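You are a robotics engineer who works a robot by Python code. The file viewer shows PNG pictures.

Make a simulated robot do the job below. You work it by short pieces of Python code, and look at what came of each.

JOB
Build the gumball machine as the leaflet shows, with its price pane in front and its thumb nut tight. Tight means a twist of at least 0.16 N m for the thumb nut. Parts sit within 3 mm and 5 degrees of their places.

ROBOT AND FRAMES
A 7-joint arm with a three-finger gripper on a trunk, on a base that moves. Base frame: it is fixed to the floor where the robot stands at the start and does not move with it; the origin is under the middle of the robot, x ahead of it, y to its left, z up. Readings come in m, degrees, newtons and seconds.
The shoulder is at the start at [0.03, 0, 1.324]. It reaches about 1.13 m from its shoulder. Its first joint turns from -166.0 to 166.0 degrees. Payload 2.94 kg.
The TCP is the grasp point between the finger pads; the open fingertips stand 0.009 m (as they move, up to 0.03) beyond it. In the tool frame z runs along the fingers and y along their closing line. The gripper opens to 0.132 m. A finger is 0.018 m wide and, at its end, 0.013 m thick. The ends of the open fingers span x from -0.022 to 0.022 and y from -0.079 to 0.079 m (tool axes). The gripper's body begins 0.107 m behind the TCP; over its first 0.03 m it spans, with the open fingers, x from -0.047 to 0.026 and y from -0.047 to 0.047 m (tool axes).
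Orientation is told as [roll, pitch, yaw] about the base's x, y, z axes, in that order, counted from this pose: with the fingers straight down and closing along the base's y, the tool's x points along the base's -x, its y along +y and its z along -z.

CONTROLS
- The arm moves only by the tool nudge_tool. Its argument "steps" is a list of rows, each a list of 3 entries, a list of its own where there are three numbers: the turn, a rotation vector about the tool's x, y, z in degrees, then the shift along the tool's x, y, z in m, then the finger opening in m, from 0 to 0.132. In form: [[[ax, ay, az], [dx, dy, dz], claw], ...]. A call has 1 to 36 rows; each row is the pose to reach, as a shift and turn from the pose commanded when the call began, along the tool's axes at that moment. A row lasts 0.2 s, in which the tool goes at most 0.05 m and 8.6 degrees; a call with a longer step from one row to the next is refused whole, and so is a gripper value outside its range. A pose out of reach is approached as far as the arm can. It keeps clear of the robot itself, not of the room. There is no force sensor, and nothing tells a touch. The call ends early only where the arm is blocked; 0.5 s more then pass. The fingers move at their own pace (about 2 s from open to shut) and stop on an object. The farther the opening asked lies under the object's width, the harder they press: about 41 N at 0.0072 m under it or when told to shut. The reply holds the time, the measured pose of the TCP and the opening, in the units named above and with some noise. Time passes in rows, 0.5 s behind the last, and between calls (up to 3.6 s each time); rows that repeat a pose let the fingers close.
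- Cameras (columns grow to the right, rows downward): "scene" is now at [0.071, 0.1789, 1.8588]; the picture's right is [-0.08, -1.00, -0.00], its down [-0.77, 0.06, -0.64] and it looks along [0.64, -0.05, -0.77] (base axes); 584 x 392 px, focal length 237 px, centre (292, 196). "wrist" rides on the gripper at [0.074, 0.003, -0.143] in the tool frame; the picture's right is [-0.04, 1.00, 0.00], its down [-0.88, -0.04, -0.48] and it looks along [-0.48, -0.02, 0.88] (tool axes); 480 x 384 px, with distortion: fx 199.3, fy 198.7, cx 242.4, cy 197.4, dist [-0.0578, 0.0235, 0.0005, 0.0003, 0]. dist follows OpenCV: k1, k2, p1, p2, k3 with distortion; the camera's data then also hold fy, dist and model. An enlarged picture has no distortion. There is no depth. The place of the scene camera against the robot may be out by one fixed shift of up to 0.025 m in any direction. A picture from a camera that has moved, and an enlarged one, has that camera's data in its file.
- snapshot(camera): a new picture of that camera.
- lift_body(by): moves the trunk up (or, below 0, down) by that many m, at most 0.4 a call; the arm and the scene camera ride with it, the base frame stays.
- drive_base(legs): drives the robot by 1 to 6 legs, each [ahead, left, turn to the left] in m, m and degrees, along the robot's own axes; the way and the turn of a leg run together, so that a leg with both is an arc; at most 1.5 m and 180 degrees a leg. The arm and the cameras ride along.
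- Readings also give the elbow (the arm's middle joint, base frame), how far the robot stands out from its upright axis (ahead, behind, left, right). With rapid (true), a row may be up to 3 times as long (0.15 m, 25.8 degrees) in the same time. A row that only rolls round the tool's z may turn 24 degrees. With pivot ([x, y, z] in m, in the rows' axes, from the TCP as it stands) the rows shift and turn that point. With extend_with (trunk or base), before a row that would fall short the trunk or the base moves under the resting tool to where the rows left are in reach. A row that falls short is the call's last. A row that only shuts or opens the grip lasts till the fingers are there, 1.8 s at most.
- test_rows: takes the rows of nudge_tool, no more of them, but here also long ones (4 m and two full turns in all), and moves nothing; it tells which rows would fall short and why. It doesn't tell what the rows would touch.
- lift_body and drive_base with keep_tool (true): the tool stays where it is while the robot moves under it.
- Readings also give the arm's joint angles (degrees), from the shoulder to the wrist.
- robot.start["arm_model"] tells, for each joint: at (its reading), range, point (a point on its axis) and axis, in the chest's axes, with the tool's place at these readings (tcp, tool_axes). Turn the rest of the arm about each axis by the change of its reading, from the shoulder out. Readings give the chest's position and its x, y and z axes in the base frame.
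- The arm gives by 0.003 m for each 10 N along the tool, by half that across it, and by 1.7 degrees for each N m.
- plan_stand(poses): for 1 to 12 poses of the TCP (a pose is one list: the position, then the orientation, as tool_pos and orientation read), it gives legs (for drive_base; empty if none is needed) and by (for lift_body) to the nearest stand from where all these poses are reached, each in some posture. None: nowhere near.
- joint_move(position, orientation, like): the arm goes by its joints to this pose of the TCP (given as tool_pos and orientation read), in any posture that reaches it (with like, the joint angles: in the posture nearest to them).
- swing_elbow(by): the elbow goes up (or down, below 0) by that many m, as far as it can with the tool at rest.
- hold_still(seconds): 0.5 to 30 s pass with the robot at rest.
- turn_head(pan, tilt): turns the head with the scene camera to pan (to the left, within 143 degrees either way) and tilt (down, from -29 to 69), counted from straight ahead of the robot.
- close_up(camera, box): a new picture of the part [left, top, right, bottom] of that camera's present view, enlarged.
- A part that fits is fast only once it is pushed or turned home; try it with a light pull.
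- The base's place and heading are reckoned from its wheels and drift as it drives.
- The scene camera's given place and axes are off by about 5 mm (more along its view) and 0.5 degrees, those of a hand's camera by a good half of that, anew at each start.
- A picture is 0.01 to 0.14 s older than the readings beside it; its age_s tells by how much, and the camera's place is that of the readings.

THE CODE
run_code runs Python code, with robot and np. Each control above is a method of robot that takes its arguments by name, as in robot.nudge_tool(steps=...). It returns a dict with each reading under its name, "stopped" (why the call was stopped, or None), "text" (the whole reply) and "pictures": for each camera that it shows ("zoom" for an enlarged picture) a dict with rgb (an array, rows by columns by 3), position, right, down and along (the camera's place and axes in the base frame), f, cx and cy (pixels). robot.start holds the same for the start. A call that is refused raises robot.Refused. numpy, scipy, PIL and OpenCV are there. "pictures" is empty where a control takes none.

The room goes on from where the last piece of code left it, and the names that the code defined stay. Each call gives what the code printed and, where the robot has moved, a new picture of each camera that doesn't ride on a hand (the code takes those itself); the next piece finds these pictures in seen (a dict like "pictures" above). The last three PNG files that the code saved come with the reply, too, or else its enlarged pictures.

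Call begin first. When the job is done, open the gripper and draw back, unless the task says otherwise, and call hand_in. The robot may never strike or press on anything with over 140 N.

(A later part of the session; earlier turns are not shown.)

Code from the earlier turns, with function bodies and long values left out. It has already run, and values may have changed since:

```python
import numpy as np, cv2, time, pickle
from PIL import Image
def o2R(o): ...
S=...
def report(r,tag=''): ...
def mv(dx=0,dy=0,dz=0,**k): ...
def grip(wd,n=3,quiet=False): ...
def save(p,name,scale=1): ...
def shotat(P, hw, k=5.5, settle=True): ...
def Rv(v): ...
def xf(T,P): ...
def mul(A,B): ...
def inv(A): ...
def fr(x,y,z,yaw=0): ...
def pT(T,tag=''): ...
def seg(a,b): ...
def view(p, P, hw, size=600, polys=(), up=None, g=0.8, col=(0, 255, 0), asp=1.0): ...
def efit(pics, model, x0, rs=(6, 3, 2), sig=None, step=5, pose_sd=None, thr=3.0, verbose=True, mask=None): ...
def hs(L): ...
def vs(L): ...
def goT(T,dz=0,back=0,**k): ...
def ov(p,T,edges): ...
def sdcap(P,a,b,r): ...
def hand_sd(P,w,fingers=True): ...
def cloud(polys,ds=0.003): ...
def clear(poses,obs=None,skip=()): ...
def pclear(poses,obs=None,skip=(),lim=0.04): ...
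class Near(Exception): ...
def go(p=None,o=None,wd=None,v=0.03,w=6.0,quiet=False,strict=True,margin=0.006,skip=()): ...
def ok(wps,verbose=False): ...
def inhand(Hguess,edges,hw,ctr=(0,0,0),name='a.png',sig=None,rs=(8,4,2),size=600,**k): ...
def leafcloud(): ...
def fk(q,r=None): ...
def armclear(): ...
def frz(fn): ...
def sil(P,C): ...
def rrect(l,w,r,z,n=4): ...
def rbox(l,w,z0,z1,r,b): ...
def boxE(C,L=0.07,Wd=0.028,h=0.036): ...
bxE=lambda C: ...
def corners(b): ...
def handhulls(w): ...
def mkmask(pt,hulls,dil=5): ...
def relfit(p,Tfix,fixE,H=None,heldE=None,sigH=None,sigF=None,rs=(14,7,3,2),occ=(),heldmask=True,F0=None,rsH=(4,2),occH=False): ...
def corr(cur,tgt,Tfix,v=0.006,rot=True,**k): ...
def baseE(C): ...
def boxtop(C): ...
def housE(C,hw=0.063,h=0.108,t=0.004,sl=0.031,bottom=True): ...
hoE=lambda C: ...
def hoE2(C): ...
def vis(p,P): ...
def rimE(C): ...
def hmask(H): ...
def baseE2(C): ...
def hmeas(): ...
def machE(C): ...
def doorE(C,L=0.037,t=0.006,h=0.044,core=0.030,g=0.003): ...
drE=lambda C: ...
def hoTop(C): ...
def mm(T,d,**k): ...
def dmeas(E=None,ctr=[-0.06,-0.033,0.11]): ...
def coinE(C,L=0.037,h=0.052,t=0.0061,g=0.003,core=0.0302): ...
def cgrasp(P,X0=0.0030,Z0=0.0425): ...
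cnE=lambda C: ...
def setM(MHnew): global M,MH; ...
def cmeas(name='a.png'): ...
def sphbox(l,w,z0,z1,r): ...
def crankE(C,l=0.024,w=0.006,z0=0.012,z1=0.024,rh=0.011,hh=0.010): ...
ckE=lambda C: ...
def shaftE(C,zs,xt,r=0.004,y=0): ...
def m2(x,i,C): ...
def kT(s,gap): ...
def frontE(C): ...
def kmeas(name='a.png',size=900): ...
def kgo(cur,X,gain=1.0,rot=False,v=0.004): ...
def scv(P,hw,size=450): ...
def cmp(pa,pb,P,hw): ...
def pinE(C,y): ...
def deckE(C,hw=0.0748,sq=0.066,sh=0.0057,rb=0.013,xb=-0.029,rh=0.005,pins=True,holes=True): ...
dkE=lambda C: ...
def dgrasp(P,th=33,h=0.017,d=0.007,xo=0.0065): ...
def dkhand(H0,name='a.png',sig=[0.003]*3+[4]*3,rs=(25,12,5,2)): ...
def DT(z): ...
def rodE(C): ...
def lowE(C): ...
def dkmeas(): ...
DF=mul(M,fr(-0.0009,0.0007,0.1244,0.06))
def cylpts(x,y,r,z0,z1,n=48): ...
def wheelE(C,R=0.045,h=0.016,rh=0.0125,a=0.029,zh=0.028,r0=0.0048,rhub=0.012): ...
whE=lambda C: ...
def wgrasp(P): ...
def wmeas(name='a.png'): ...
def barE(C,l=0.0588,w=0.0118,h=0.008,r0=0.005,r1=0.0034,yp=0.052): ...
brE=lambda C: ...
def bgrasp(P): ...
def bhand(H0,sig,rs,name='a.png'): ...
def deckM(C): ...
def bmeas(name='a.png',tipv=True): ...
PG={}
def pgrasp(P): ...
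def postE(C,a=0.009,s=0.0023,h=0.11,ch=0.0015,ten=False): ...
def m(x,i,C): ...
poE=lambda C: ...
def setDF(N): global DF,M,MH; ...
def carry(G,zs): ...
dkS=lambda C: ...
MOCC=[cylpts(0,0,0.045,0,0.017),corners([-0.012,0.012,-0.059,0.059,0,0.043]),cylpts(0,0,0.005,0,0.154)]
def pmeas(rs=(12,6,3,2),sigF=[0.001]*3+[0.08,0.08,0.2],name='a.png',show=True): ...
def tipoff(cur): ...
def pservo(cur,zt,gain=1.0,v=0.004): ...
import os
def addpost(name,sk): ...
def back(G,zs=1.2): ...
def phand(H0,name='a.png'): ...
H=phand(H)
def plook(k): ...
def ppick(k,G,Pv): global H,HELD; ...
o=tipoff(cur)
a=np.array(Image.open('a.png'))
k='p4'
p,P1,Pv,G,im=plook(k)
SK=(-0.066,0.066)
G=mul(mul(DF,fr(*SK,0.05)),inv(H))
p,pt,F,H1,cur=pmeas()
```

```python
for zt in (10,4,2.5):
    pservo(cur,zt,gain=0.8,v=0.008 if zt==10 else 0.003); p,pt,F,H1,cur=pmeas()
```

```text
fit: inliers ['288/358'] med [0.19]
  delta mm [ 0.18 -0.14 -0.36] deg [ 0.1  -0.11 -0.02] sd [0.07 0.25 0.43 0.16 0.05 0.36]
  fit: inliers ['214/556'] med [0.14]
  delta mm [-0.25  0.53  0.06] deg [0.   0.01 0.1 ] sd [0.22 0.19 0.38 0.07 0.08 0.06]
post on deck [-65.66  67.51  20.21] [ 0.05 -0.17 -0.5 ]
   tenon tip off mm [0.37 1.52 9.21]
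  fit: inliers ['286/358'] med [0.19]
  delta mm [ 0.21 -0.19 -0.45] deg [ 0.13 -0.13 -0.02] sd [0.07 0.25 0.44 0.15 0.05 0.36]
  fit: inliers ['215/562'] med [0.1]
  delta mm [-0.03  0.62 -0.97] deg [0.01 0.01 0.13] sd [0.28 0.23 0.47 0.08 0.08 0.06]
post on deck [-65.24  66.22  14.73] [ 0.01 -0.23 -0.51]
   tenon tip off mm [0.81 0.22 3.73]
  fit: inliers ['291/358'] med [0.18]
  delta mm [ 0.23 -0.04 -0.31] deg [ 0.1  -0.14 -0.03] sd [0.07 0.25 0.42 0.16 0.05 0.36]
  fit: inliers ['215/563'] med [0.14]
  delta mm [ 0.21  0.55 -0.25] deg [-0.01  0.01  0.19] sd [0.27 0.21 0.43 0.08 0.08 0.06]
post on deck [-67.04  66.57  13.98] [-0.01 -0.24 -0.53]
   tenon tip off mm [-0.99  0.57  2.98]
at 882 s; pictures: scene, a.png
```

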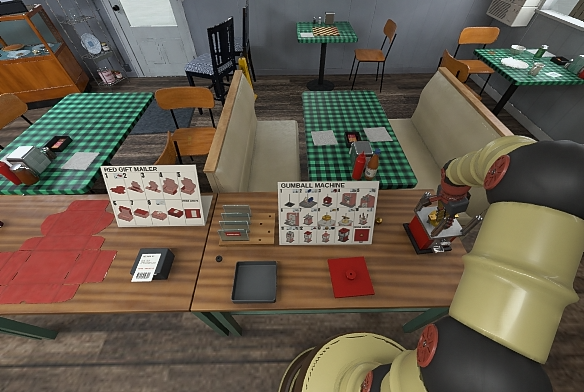

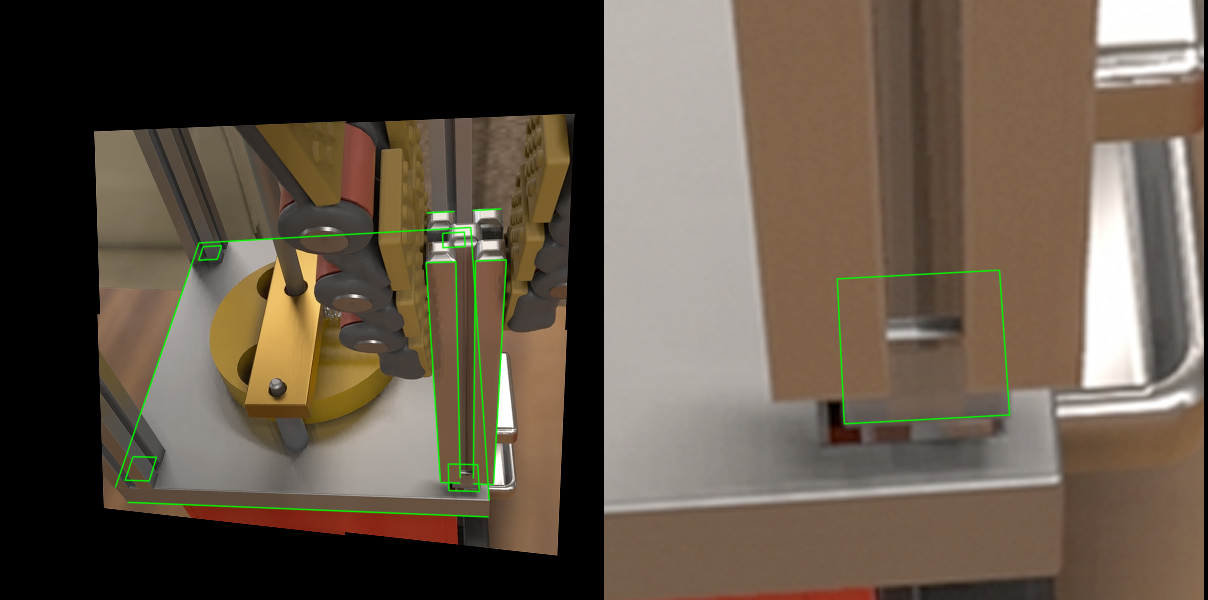

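```python
pservo(cur,1.7,gain=0.6,v=0.002); p,pt,F,H1,cur=pmeas()
o=tipoff(cur)
if np.abs(o[:2]).max()<0.8:
    pservo(cur,-3,gain=0.6,v=0.002); p,pt,F,H1,cur=pmeas()
    o=tipoff(cur)
    if abs(o[2]+3)<1.2 and np.linalg.norm(H1[0]-H[0])<0.0012:
        pservo(cur,-11,gain=0.5,v=0.003); p,pt,F,H1,cur=pmeas()
report(S.r)
```

```text
fit: inliers ['287/357'] med [0.19]
  delta mm [ 0.19 -0.13 -0.42] deg [ 0.11 -0.11 -0.02] sd [0.07 0.25 0.43 0.16 0.05 0.36]
  fit: inliers ['216/566'] med [0.11]
  delta mm [0.43 0.23 0.1 ] deg [-0.01  0.    0.1 ] sd [0.27 0.21 0.43 0.07 0.08 0.06]
post on deck [-66.11  65.47  13.  ] [ 0.03 -0.19 -0.53]
   tenon tip off mm [-0.07 -0.52  2.  ]
  fit: inliers ['290/358'] med [0.18]
  delta mm [ 0.26 -0.03 -0.31] deg [ 0.13 -0.16 -0.02] sd [0.07 0.24 0.43 0.15 0.05 0.36]
  fit: inliers ['217/570'] med [0.13]
  delta mm [-0.16  0.6  -0.49] deg [-0.    0.01  0.17] sd [0.28 0.23 0.45 0.07 0.08 0.06]
post on deck [-66.05  65.81   8.15] [ 0.05 -0.22 -0.55]
   tenon tip off mm [-0.01 -0.18 -2.85]
  fit: inliers ['284/358'] med [0.2]
  delta mm [ 0.29  0.22 -0.33] deg [ 0.27 -0.16 -0.03] sd [0.08 0.25 0.43 0.16 0.05 0.36]
  fit: inliers ['198/577'] med [0.14]
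  delta mm [ 0.07 -0.05  0.43] deg [-0.02  0.    0.2 ] sd [0.35 0.27 0.54 0.08 0.08 0.06]
post on deck [-65.7   66.1    0.05] [ 0.15 -0.11 -0.54]
   tenon tip off mm [  0.32   0.13 -10.95]
 pos [0.6131, -0.2717, 1.0293] ori [0.7, -20.2, -88.3] w 0.0178 err [0.2 2.7 2.1] [-0.2  0.  -0.2]
at 887 s; pictures: scene, a.png
```

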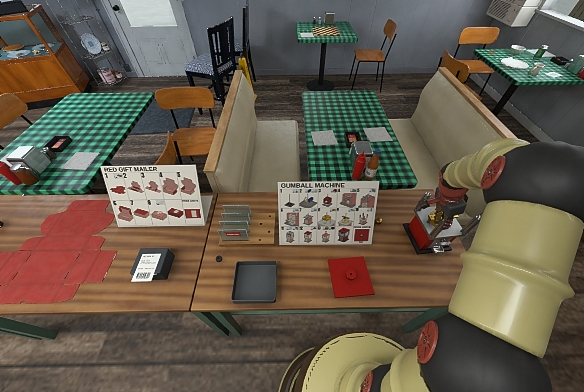

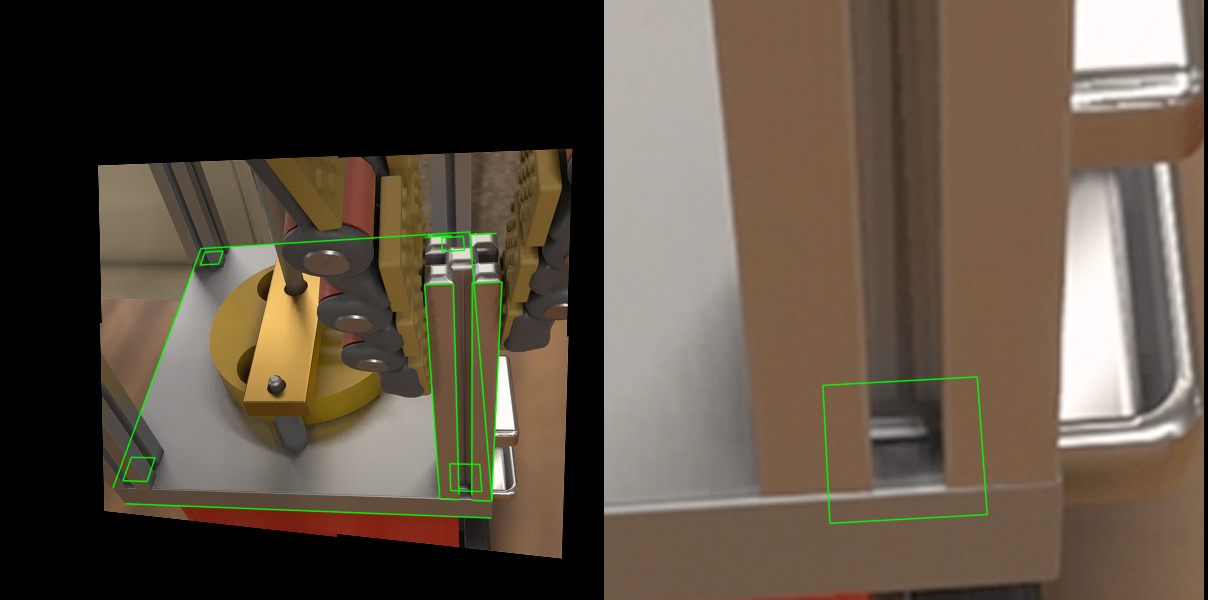

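```python
mm(DF,[0,0,-2.3],v=0.002); p,pt,F,H1,cur=pmeas()
mm(DF,[0,0,1.8],v=0.002)
grip(0.034,5); HELD=None; addpost('m_p4',SK); MOCC.append(corners([SK[0]-.009,SK[0]+.009,SK[1]-.009,SK[1]+.009,0,0.11]))
mv(dz=0.05,v=0.012,margin=0.002)
mv(dz=0.07,v=0.03)
grip(0.12,4)
go(xf(DF,[0,0.0,0.235]),DF[1]@o2R([0,-10,-90]))
p=shotat(xf(DF,corners([-0.075,0.075,-0.075,0.075,0,0.11])),0.01,k=4)
SKS=[(0.066,-0.066),(-0.066,-0.066),(0.066,0.066),(-0.066,0.066)]
def posts4(C):
    E=[]
    for sk in SKS:
        T=fr(*sk,0); E+=[xf(T,e) for e in poE(xf(inv(T),C))]
    return E
save(view(p,xf(DF,[0,0,0.06]),0.13,1000,polys=ov(p,DF,posts4)+ov(p,DF,dkS))['im'],'a.png')
pA=p
```

```text
pos [0.6128, -0.2716, 1.0293] ori [0.9, -20.2, -88.5] w 0.0178 err [-0.1  2.8  4.4] [-0.2 -0.2 -0.3] 
  fit: inliers ['290/358'] med [0.19]
  delta mm [ 0.29  0.23 -0.35] deg [ 0.28 -0.17  0.  ] sd [0.07 0.24 0.43 0.16 0.05 0.36]
  fit: inliers ['198/577'] med [0.13]
  delta mm [-0.04 -0.1   0.33] deg [-0.02  0.    0.14] sd [0.34 0.27 0.53 0.08 0.08 0.06]
post on deck [-65.73  66.12   0.08] [ 0.13 -0.06 -0.52]
   tenon tip off mm [  0.28   0.14 -10.92]
 pos [0.6132, -0.2717, 1.0293] ori [0.6, -20.2, -88.4] w 0.0178 err [0.3 2.7 2.6] [-0.2  0.1 -0.3] 
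 pos [0.6139, -0.2717, 1.0277] ori [1.0, -20.1, -88.3] w 0.0338 err [1.  2.7 1. ] [-0.1 -0.3 -0.1] 
 pos [0.613, -0.2707, 1.0771] ori [1.0, -20.1, -88.3] w 0.0338 err [0.1 3.7 0.4] [-0.1 -0.3 -0.1] 
 pos [0.613, -0.2718, 1.1486] ori [1.0, -20.1, -88.2] w 0.0338 err [0.1 2.6 1.9] [-0.1 -0.3  0. ] 
 pos [0.6129, -0.272, 1.1482] ori [0.5, -20.4, -88.1] w 0.1197 err [0.  2.4 1.5] [-0.4  0.2 -0.1] 
 pos [0.6823, -0.3371, 1.1564] ori [0.0, -10.1, -87.7] w 0.1197 err [-0.3  3.9  1.1] [-0.1 -0.  -0.2]
at 897 s; pictures: scene, a.png
```

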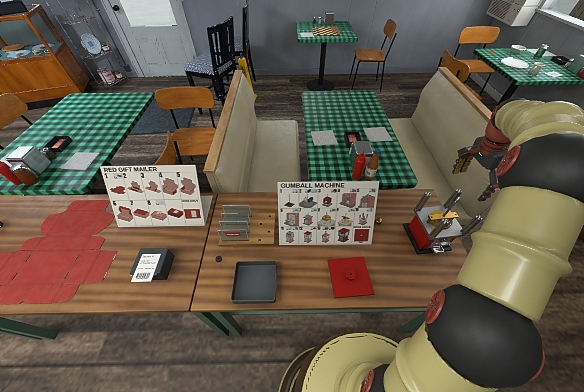

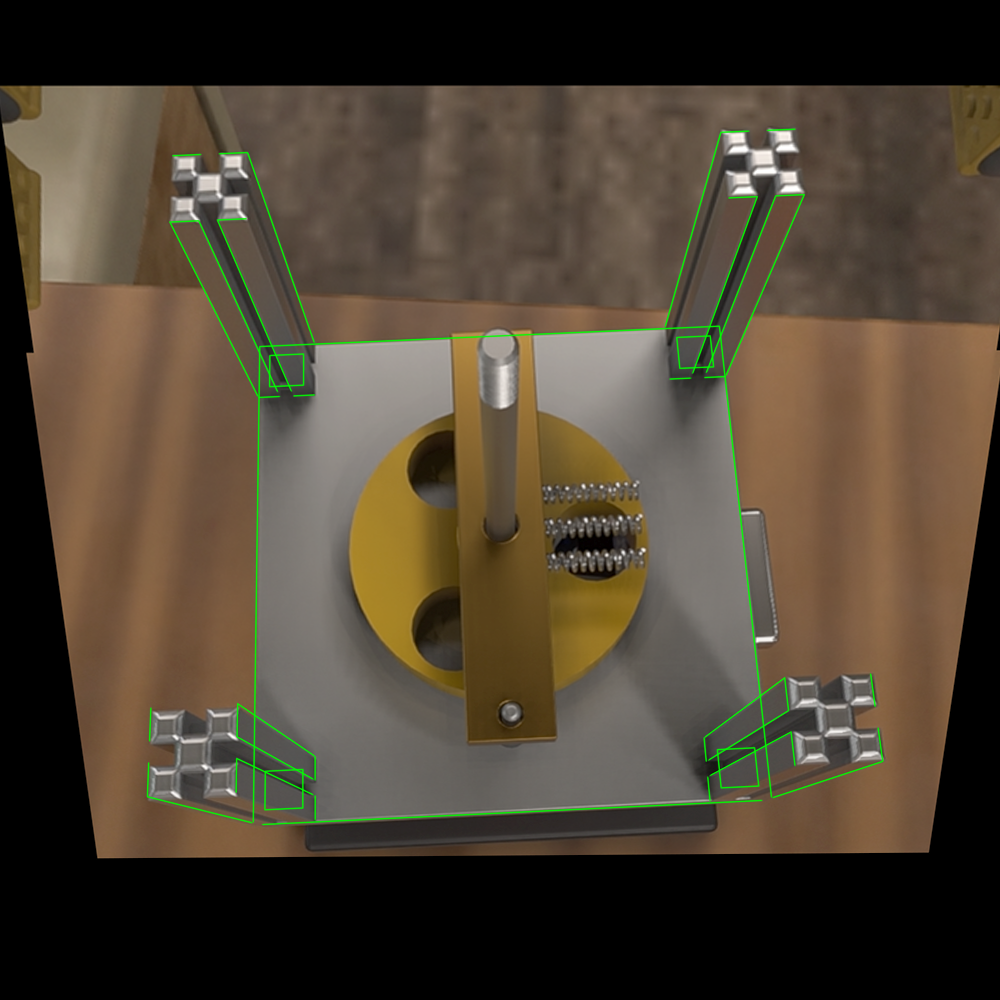

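```python
L=pickle.load(open('leaf.pkl','rb'))
print(type(L), len(L) if hasattr(L,'__len__') else '')
if isinstance(L,dict): print(L.keys())
else: print([type(x) for x in L])
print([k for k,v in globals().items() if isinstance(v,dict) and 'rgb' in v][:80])
print(os.listdir('pics')[:10])
```

```text
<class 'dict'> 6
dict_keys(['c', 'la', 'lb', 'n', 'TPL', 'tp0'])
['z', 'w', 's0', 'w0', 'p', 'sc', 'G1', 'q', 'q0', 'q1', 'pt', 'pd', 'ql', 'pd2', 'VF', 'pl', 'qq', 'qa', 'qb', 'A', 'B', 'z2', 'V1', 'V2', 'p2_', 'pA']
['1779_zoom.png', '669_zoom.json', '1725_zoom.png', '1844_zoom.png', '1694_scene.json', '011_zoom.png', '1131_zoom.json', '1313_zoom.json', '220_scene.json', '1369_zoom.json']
at 897 s; pictures: none, as the robot has not moved
```

```python
for k,v in L.items(): print(k,type(v),getattr(v,'shape',None), list(v.keys()) if isinstance(v,dict) else '')
ims=[]
for k in ['G1','ql','pl','qq','qa','qb','A','B','V1','V2','pd','pd2']:
    im=globals()[k]['rgb']; s=300/im.shape[0]; t=cv2.resize(im,None,fx=s,fy=s,interpolation=cv2.INTER_AREA)[:,:450].copy(); cv2.putText(t,k+str(im.shape),(5,20),0,0.6,(255,255,0),2); ims.append(t)
save(vs([hs(ims[:4]),hs(ims[4:8]),hs(ims[8:])]),'a.png')
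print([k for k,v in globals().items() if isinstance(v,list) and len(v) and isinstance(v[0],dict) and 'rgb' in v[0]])
```

```text
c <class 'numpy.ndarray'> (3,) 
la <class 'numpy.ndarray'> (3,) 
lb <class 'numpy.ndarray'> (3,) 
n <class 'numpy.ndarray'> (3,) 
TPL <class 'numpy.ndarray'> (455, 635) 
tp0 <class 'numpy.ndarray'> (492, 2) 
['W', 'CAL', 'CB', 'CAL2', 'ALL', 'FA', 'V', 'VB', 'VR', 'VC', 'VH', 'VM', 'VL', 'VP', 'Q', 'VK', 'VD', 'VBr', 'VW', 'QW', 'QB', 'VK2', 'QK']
at 897 s; pictures: a.png
```

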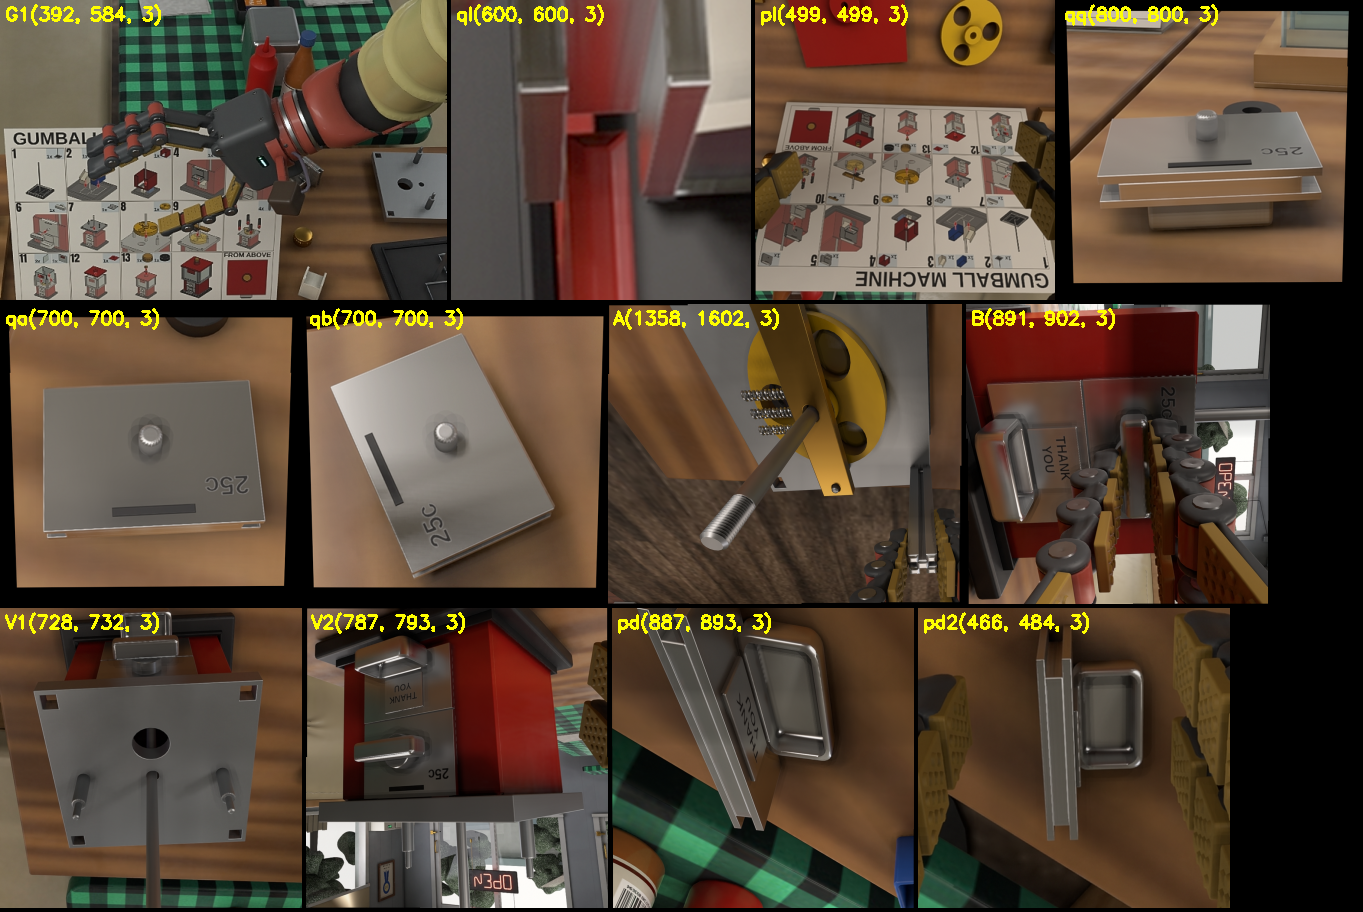

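```python
go([0.6,-0.2,1.2],[0,-20,-45],quiet=True); go([0.58,0.16,1.1],[0,-25,0],quiet=True); go([0.61,0.16,0.92],[0,-25,0]); armclear()
c_=np.array([0.70,0.16,0.83])
p=shotat(np.array([[0.69,0.33,0.80],[0.68,-0.07,0.80],[0.74,0.33,0.88],[0.73,-0.07,0.88]]),0.01,k=5.75)
pL=p
save(view(p,[0.71,0.21,0.835],0.14,1500,up=[0,0,1],asp=0.42)['im'],'a.png')
save(view(p,[0.70,0.0,0.835],0.10,1100,up=[0,0,1],asp=0.6)['im'],'b.png')
```

```text
pos [0.6095, 0.1635, 0.9218] ori [-0.4, -25.1, 0.1] w 0.1197 err [-0.5  3.5  1.8] [-0.4 -0.1 -0.1] 
  arm clear {} joints [-3.3, -20.9, 78.1, 94.1, -28.1, 3.9, 31.5] chest z 1.2113
at 907 s; pictures: scene, a.png, b.png
```

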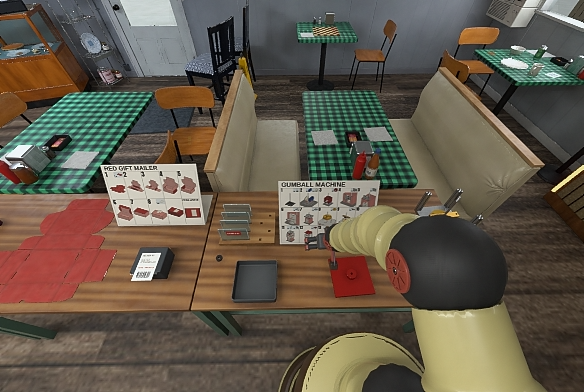

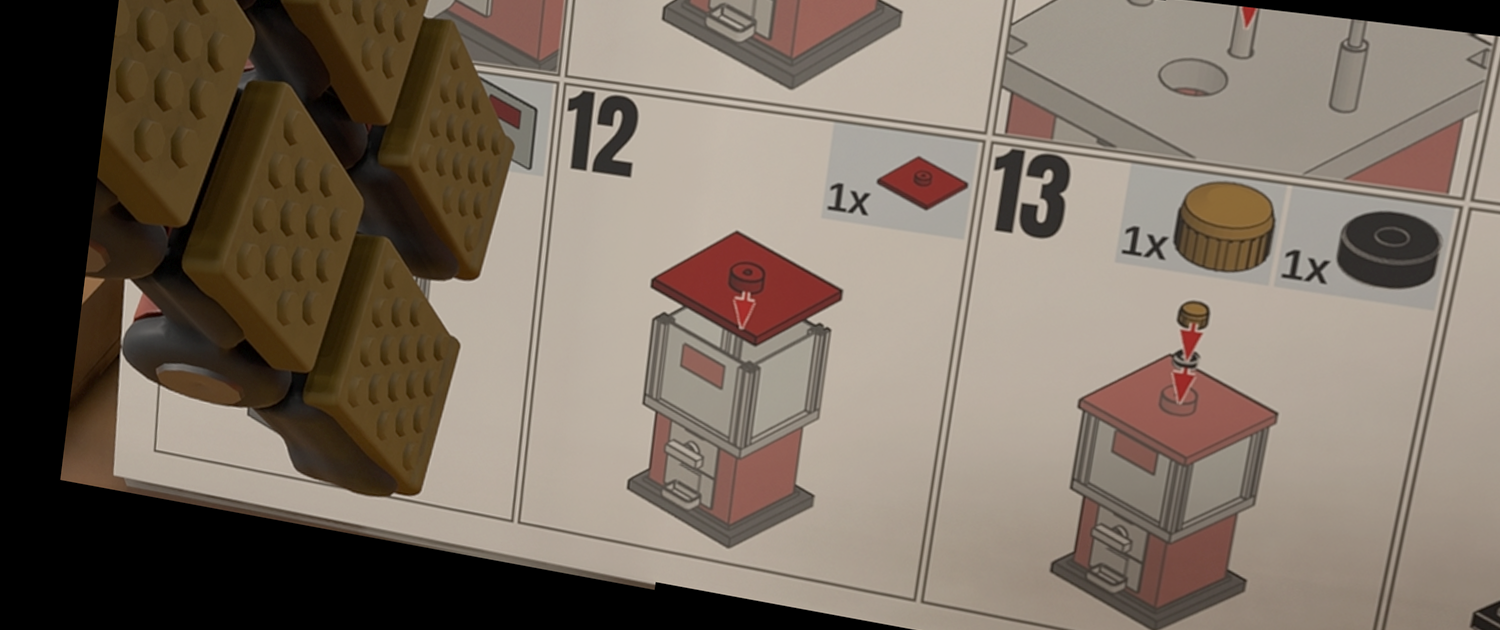

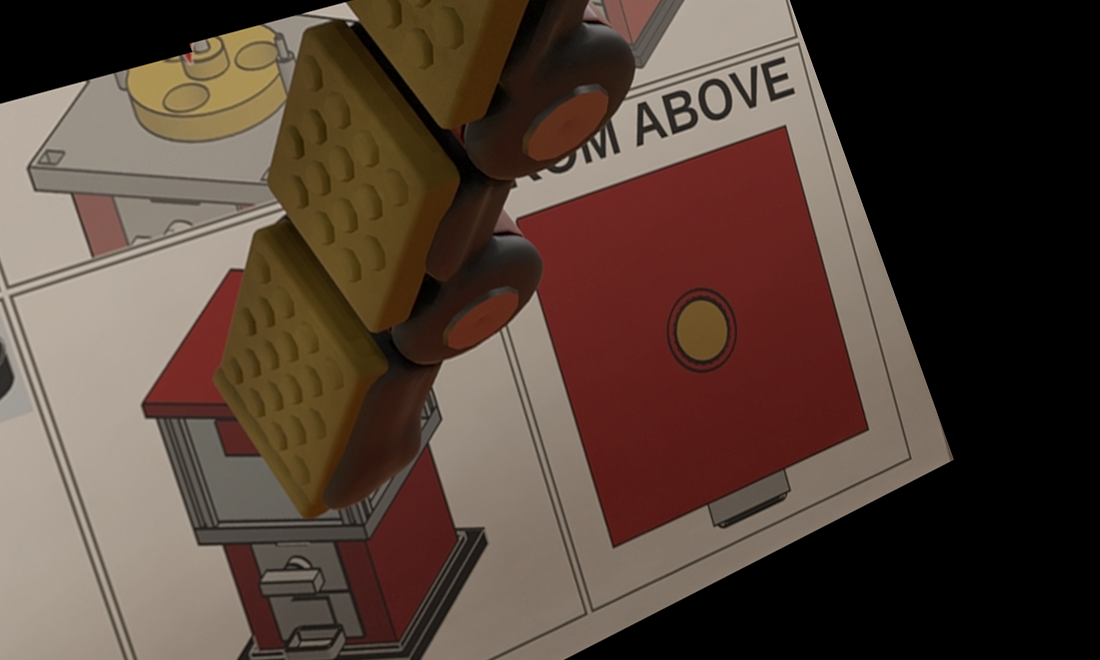

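```python
go([0.62,0.16,0.96],[0,-10,0]); go([0.66,0.28,0.95],[0,-10,5]); armclear()
p=shotat(np.array([[0.69,0.33,0.80],[0.68,0.24,0.80],[0.74,0.33,0.88],[0.73,0.24,0.88]]),0.015,k=5.75)
save(view(p,[0.715,0.285,0.835],0.06,800,up=[0,0,1])['im'],'a.png')
go([0.63,0.3,1.05],[0,-10,0],quiet=True); go([0.66,0.53,1.02],[0,-10,0]); armclear()
for g in PG: pT(g)
p=shotat(np.vstack([xf(PG[0],corners([0,0,-0.07,0.07,0,0.1])),xf(PG[3],corners([0,0,-0.07,0.07,0,0.1]))]),0.02,k=5)
pR1=p
save(view(p,xf(PG[1],[0,0,0.05]),0.12,1100,up=[0,0,1])['im'],'b.png')
```

```text
pos [0.62, 0.1623, 0.9606] ori [-0.3, -10.2, 0.0] w 0.1197 err [0.  2.3 0.6] [-0.3 -0.2 -0.1] 
 pos [0.6602, 0.2817, 0.951] ori [-0.3, -9.9, 5.0] w 0.1197 err [0.2 1.7 1. ] [-0.3  0.1 -0.1] 
  arm clear {} joints [-15.5, 8.4, 48.4, 90.4, -5.5, 23.0, 16.2] chest z 1.2342
 pos [0.6597, 0.5351, 1.0204] ori [-0.2, -10.3, 0.0] w 0.1197 err [-0.3  5.1  0.4] [-0.2 -0.3 -0. ] 
  arm clear {} joints [-38.7, 18.6, 38.5, 74.5, -10.1, 40.6, 46.6] chest z 1.2323
Traceback (most recent call last):
  File "code157", line 5, in <module>
    for g in PG: pT(g)
                 ~~^^^
TypeError: 'int' object is not subscriptable
at 914 s; pictures: scene, a.png
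```

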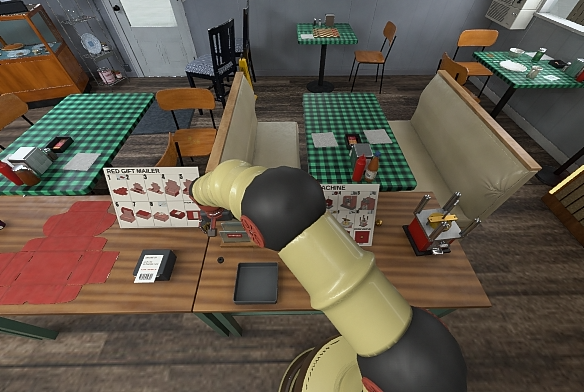

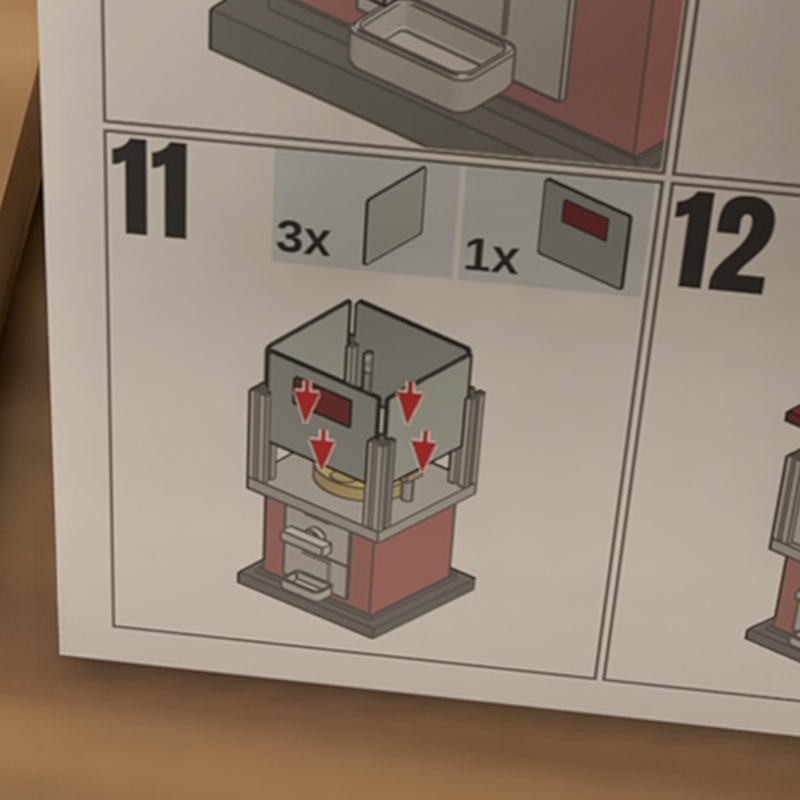

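```python
for g in PG: pT(PG[g])
p=shotat(np.vstack([xf(PG[0],corners([0,0,-0.07,0.07,0,0.1])),xf(PG[3],corners([0,0,-0.07,0.07,0,0.1]))]),0.02,k=5)
pR1=p
save(view(p,xf(PG[1],[0,0,0.05]),0.11,1100,up=[0,0,1])['im'],'a.png')
go([0.77,0.53,0.98],[0,-15,-90]); armclear()
p=shotat(np.vstack([xf(PG[0],corners([0,0,-0.07,0.07,0,0.1])),xf(PG[3],corners([0,0,-0.07,0.07,0,0.1]))]),0.02,k=4)
pR2=p
save(view(p,xf(PG[1],[0.02,0,0.05]),0.12,1100,up=[0,0,1])['im'],'b.png')
```

```text
[721.  539.8 790. ] [ 0.   0.  -3.3]
 [765.33 537.24 790.  ] [ 0.   0.  -3.3]
 [809.65 534.69 790.  ] [ 0.   0.  -3.3]
 [853.98 532.13 790.  ] [ 0.   0.  -3.3]
 pos [0.7704, 0.5318, 0.9818] ori [-0.1, -15.2, -90.2] w 0.1197 err [0.4 1.8 1.8] [-0.2  0.1 -0.2] 
  arm clear {} joints [-35.2, 49.8, 24.2, 43.2, -12.9, 71.8, 131.1] chest z 1.2312
at 920 s; pictures: scene, a.png, b.png
```

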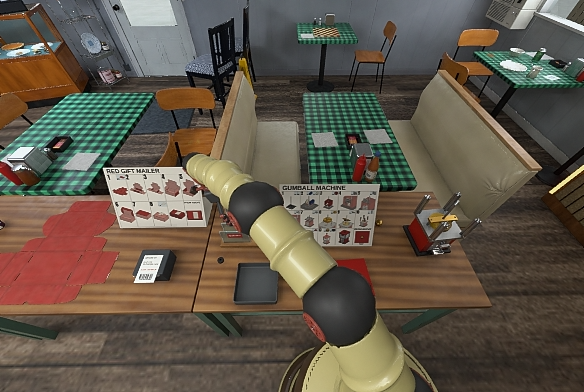

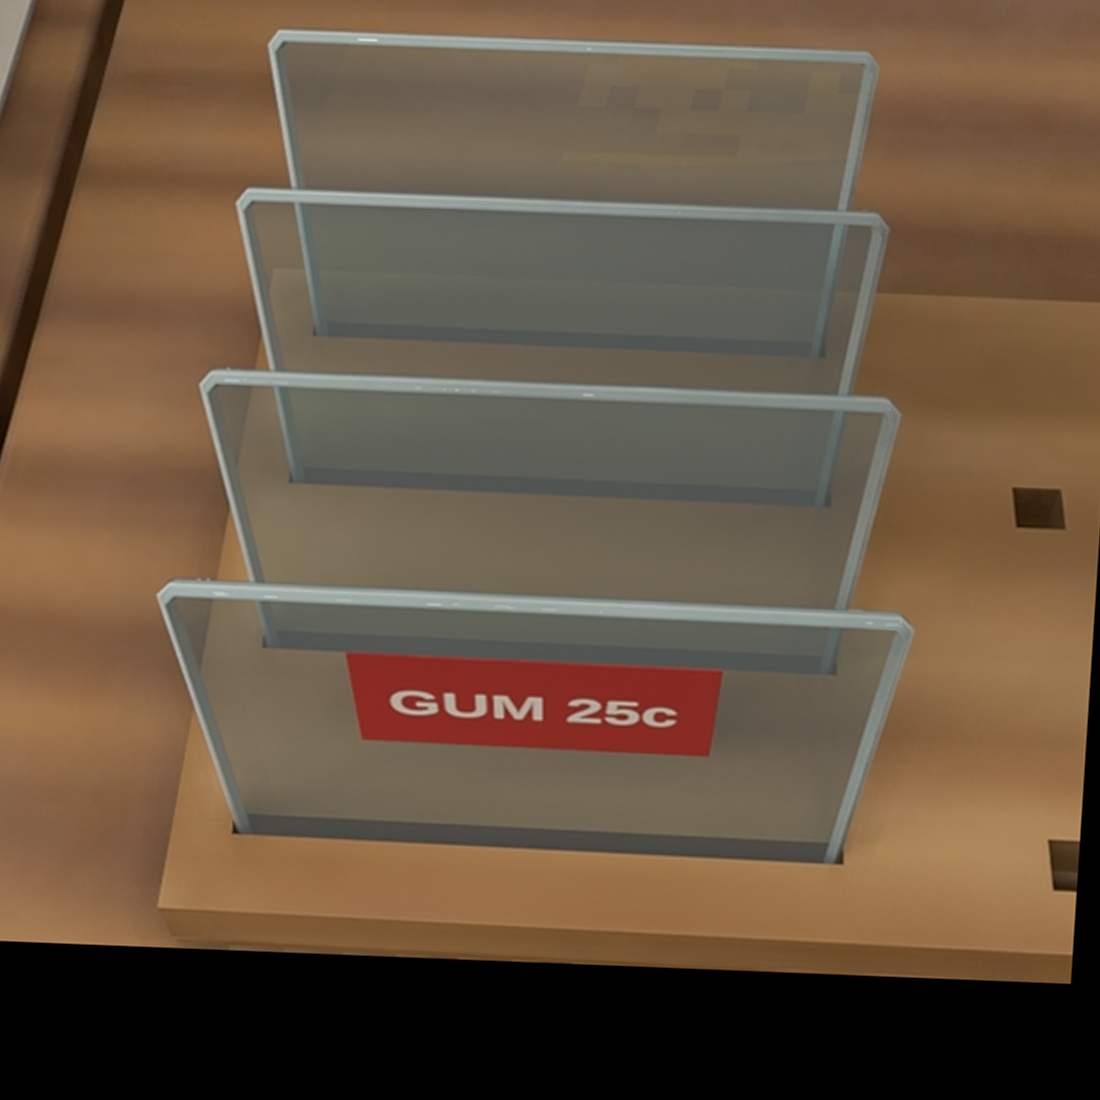

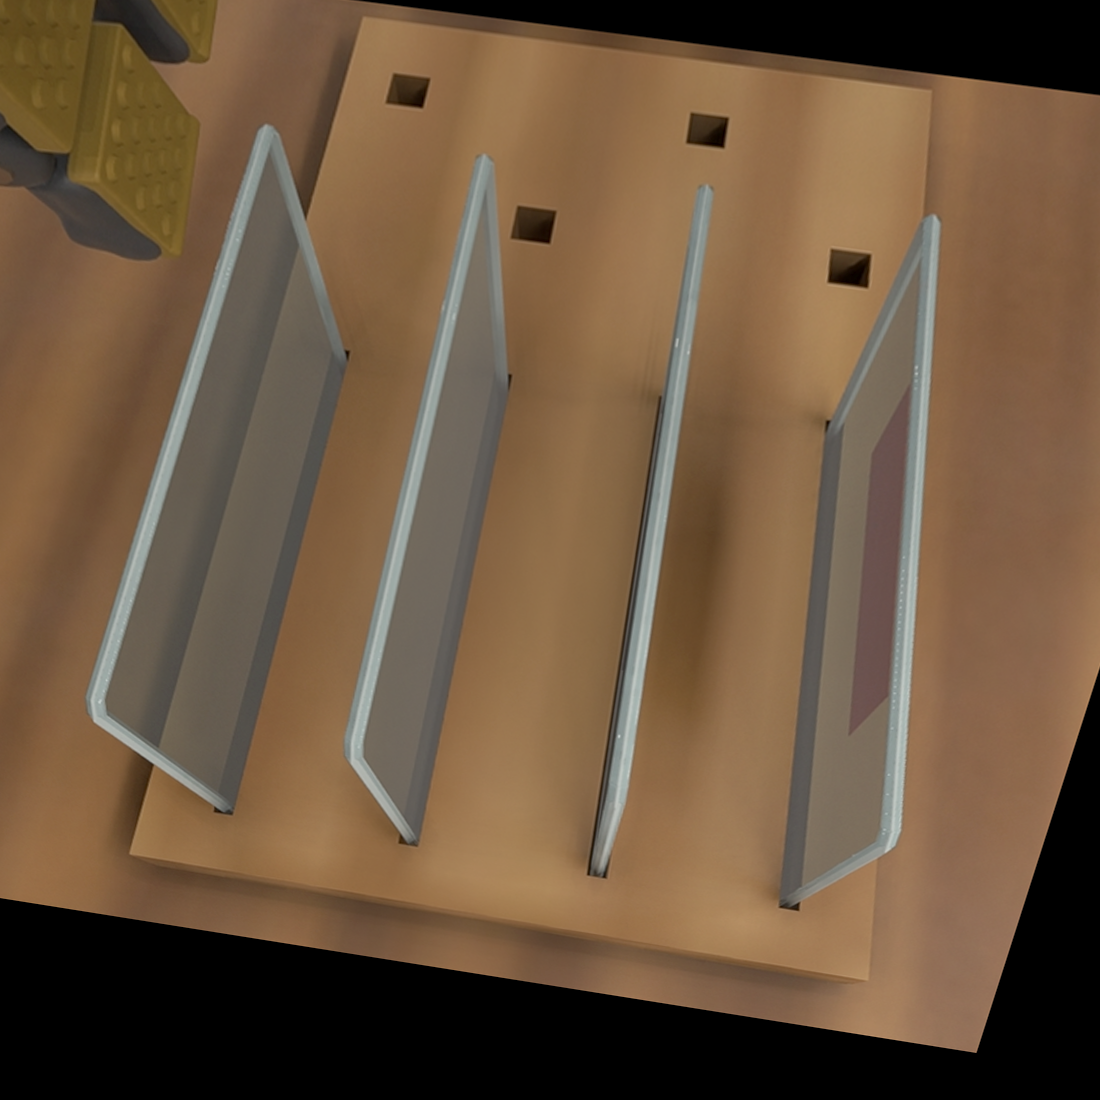

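```python
def octo(hw,h,c,x):
    return np.array([[x,-hw+c,0],[x,hw-c,0],[x,hw,-c],[x,hw,-h+c],[x,hw-c,-h],[x,-hw+c,-h],[x,-hw,-h+c],[x,-hw,-c]])
def panepts(hw=0.062,h=0.108,c=0.002,t=0.003,b=0.0008):
    o=[]
    for s in(-1,1):
        o.append(octo(hw,h,c,s*(t/2-b))); o.append(octo(hw-b,h-2*b,c*0.8,s*t/2)-[0,0,b])
    return np.vstack(o)
def paneE(C,hw=0.062,h=0.108,c=0.002,t=0.003,b=0.0008): return [sil(panepts(hw,h,c,t,b),C)]
def m(x,i,C):
    E=[]
    for j in range(4):
        T=mul(fr(x[0],x[1],x[2],x[3]),(np.array([x[4]*j+x[9+j],x[13+j],0]),Rv([0,x[17+j],x[21+j]])))
        Cl=frz(lambda: xf(inv(T),C))
        E+=[xf(T,e) for e in paneE(Cl,x[5],0.092,x[6],x[7],x[8])]
    return E
x0=np.r_[0.721,0.5398,0.892,-3.3,0.0444,0.062,0.002,0.003,0.0008,np.zeros(16)]
sg=np.r_[0.003,0.003,0.003,1,0.001,0.002,0.001,0.0005,0.0003,[0.001]*4,[0.0005]*4,[1]*4,[0.3]*4]
x=efit([pR1,pR2],m,x0,rs=(12,6,3,2),sig=sg,pose_sd=0.0006)
print(np.round(x[:9]*[1000,1000,1000,1,1000,1000,1000,1000,1000],2)); print(np.round(x[9:17]*1000,2),np.round(x[17:],2)); print(np.round(efit.sd[:9]*1000,2))
cs=efit.cams
save(hs([view(c,xf(PG[1],[0.02,0,0.06]),0.1,950,up=[0,0,1],polys=m(x,0,c['position']))['im'] for c in cs]),'a.png')
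xp=x.copy()
```

```text
fit: inliers ['714/781', '718/840'] med [0.24, 0.22]
  cam shifts mm [[0.5, -0.2, -0.88], [-0.46, 0.2, 0.85]]
[719.95 539.82 892.83  -3.08  44.02  60.9    1.62   3.91   0.46]
[-0.02  0.17 -0.24 -0.03  0.16 -0.7   0.24  0.29] [-0.01  0.2   0.26  0.42 -0.08 -0.12  0.07 -0.03]
[  0.88   0.56   0.89 140.29   0.42   0.15   0.46   0.12   0.17]
at 920 s; pictures: a.png
```

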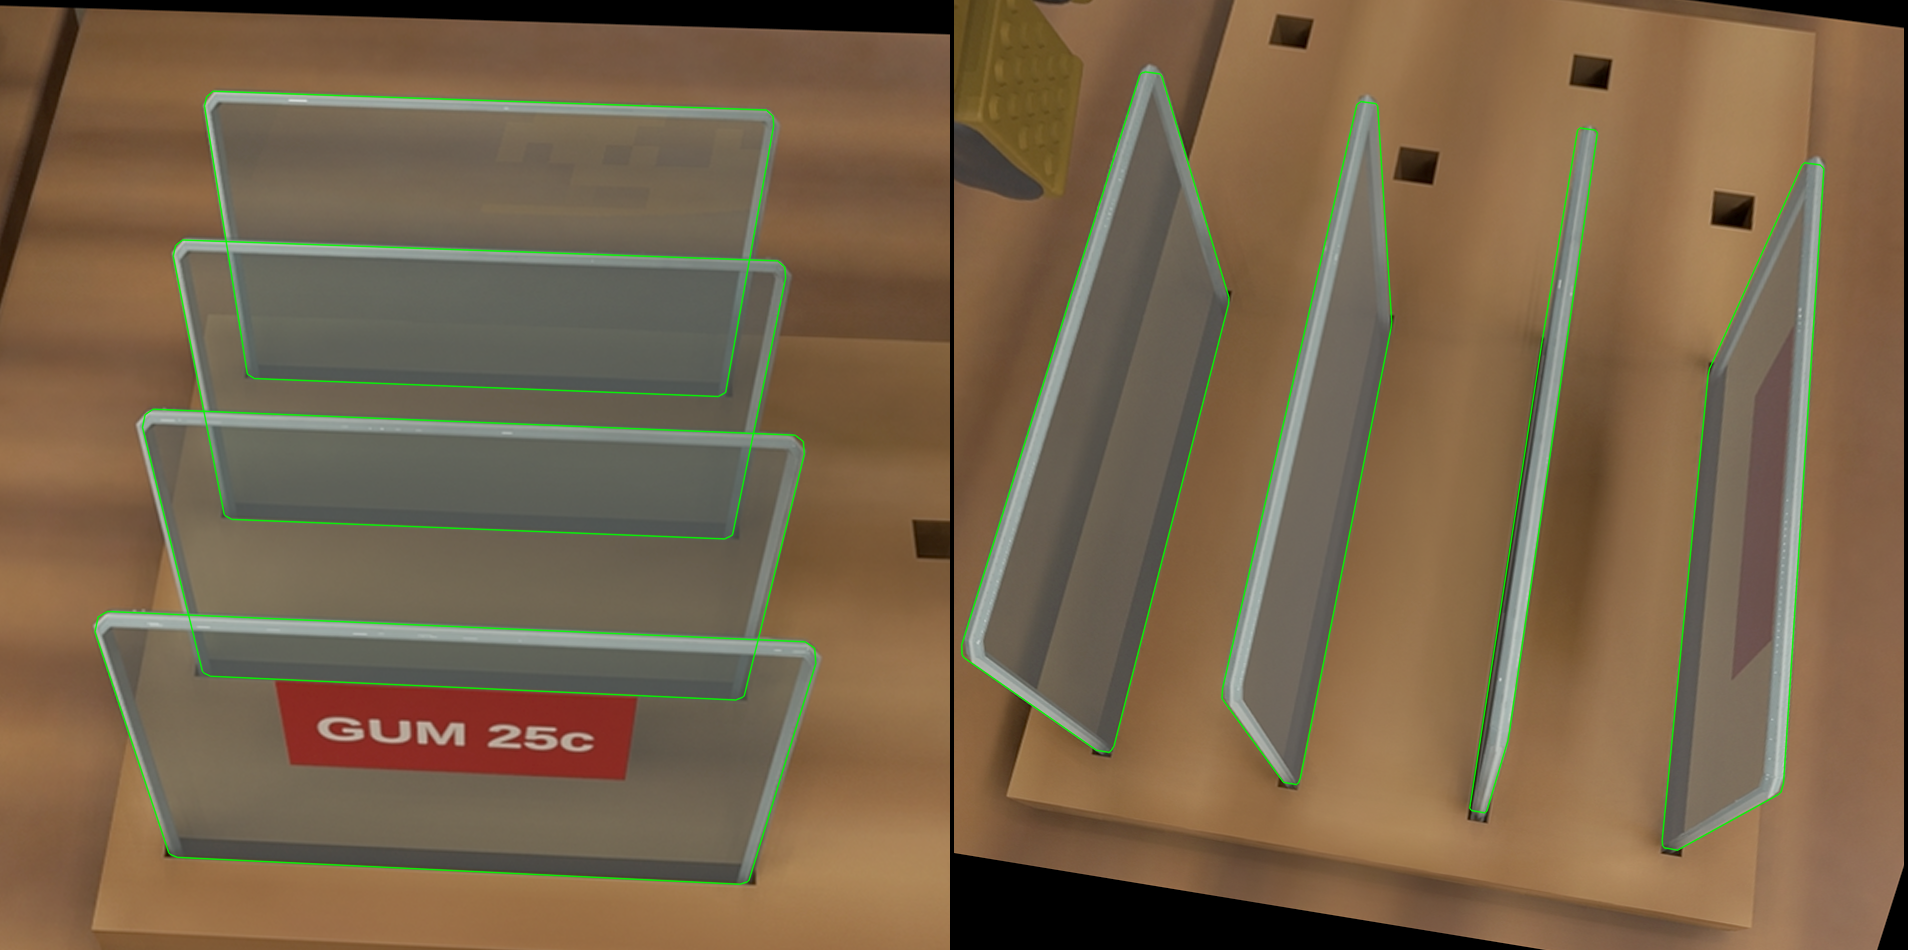

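```python
def cutz(L,zmin):
    # split a closed polyline into segments, clipped at z>=zmin
    o=[]
    keep=frz(lambda:[(i,L[i,2]>=zmin,L[i+1,2]>=zmin) for i in range(len(L)-1)])
    for i,ka,kb in keep:
        a,b=L[i],L[i+1]
        if not(ka or kb): continue
        if not ka: a=b+(a-b)*(zmin-b[2])/(a[2]-b[2])
        if not kb: b=a+(b-a)*(zmin-a[2])/(b[2]-a[2])
        o.append(seg(a,b))
    return o
def m(x,i,C):
    E=[]
    for j in range(4):
        T=mul(fr(x[0],x[1],x[2],x[3]),(np.array([x[4]*j+x[9+j],x[13+j],0]),Rv([0,x[17+j],x[21+j]])))
        Cl=frz(lambda: xf(inv(T),C))
        E+=[xf(T,e) for e in cutz(paneE(Cl,x[5],0.11,x[6],x[7],x[8])[0],-0.085)]
    return E
x0=np.r_[0.720,0.5396,0.8925,-3.1,0.044,0.0622,0.0025,0.003,0.0008,np.zeros(16)]
sg=np.r_[0.003,0.003,0.003,1,0.001,0.001,0.001,0.0003,0.0003,[0.0005]*4,[0.0003]*4,[1]*4,[0.3]*4]
x=efit([pR1,pR2],m,x0,rs=(4,2,1.5),sig=sg,pose_sd=0.0006,step=3)
print(np.round(x[:9]*[1000,1000,1000,1,1000,1000,1000,1000,1000],2)); print(np.round(x[9:17]*1000,2),np.round(x[17:],2)); print(np.round(efit.sd[:9]*1000,2))
cs=efit.cams
save(hs([view(c,xf(PG[1],[0.02,0,0.06]),0.1,950,up=[0,0,1],polys=m(x,0,c['position']))['im'] for c in cs]),'a.png')
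xp=x.copy()
```

```text
fit: inliers ['803/858', '810/879'] med [0.18, 0.15]
  cam shifts mm [[-0.11, -0.17, -0.41], [0.11, 0.16, 0.36]]
[720.04 539.75 893.74  -3.11  43.98  62.01   3.16   2.33   0.73]
[ 0.01  0.07 -0.16  0.08 -0.01  0.01  0.01 -0.01] [-0.44  0.02 -0.21 -0.06 -0.   -0.02 -0.01  0.03]
[  0.62   0.52   0.93 121.01   0.27   0.23   0.29   0.14   0.19]
at 920 s; pictures: a.png
```

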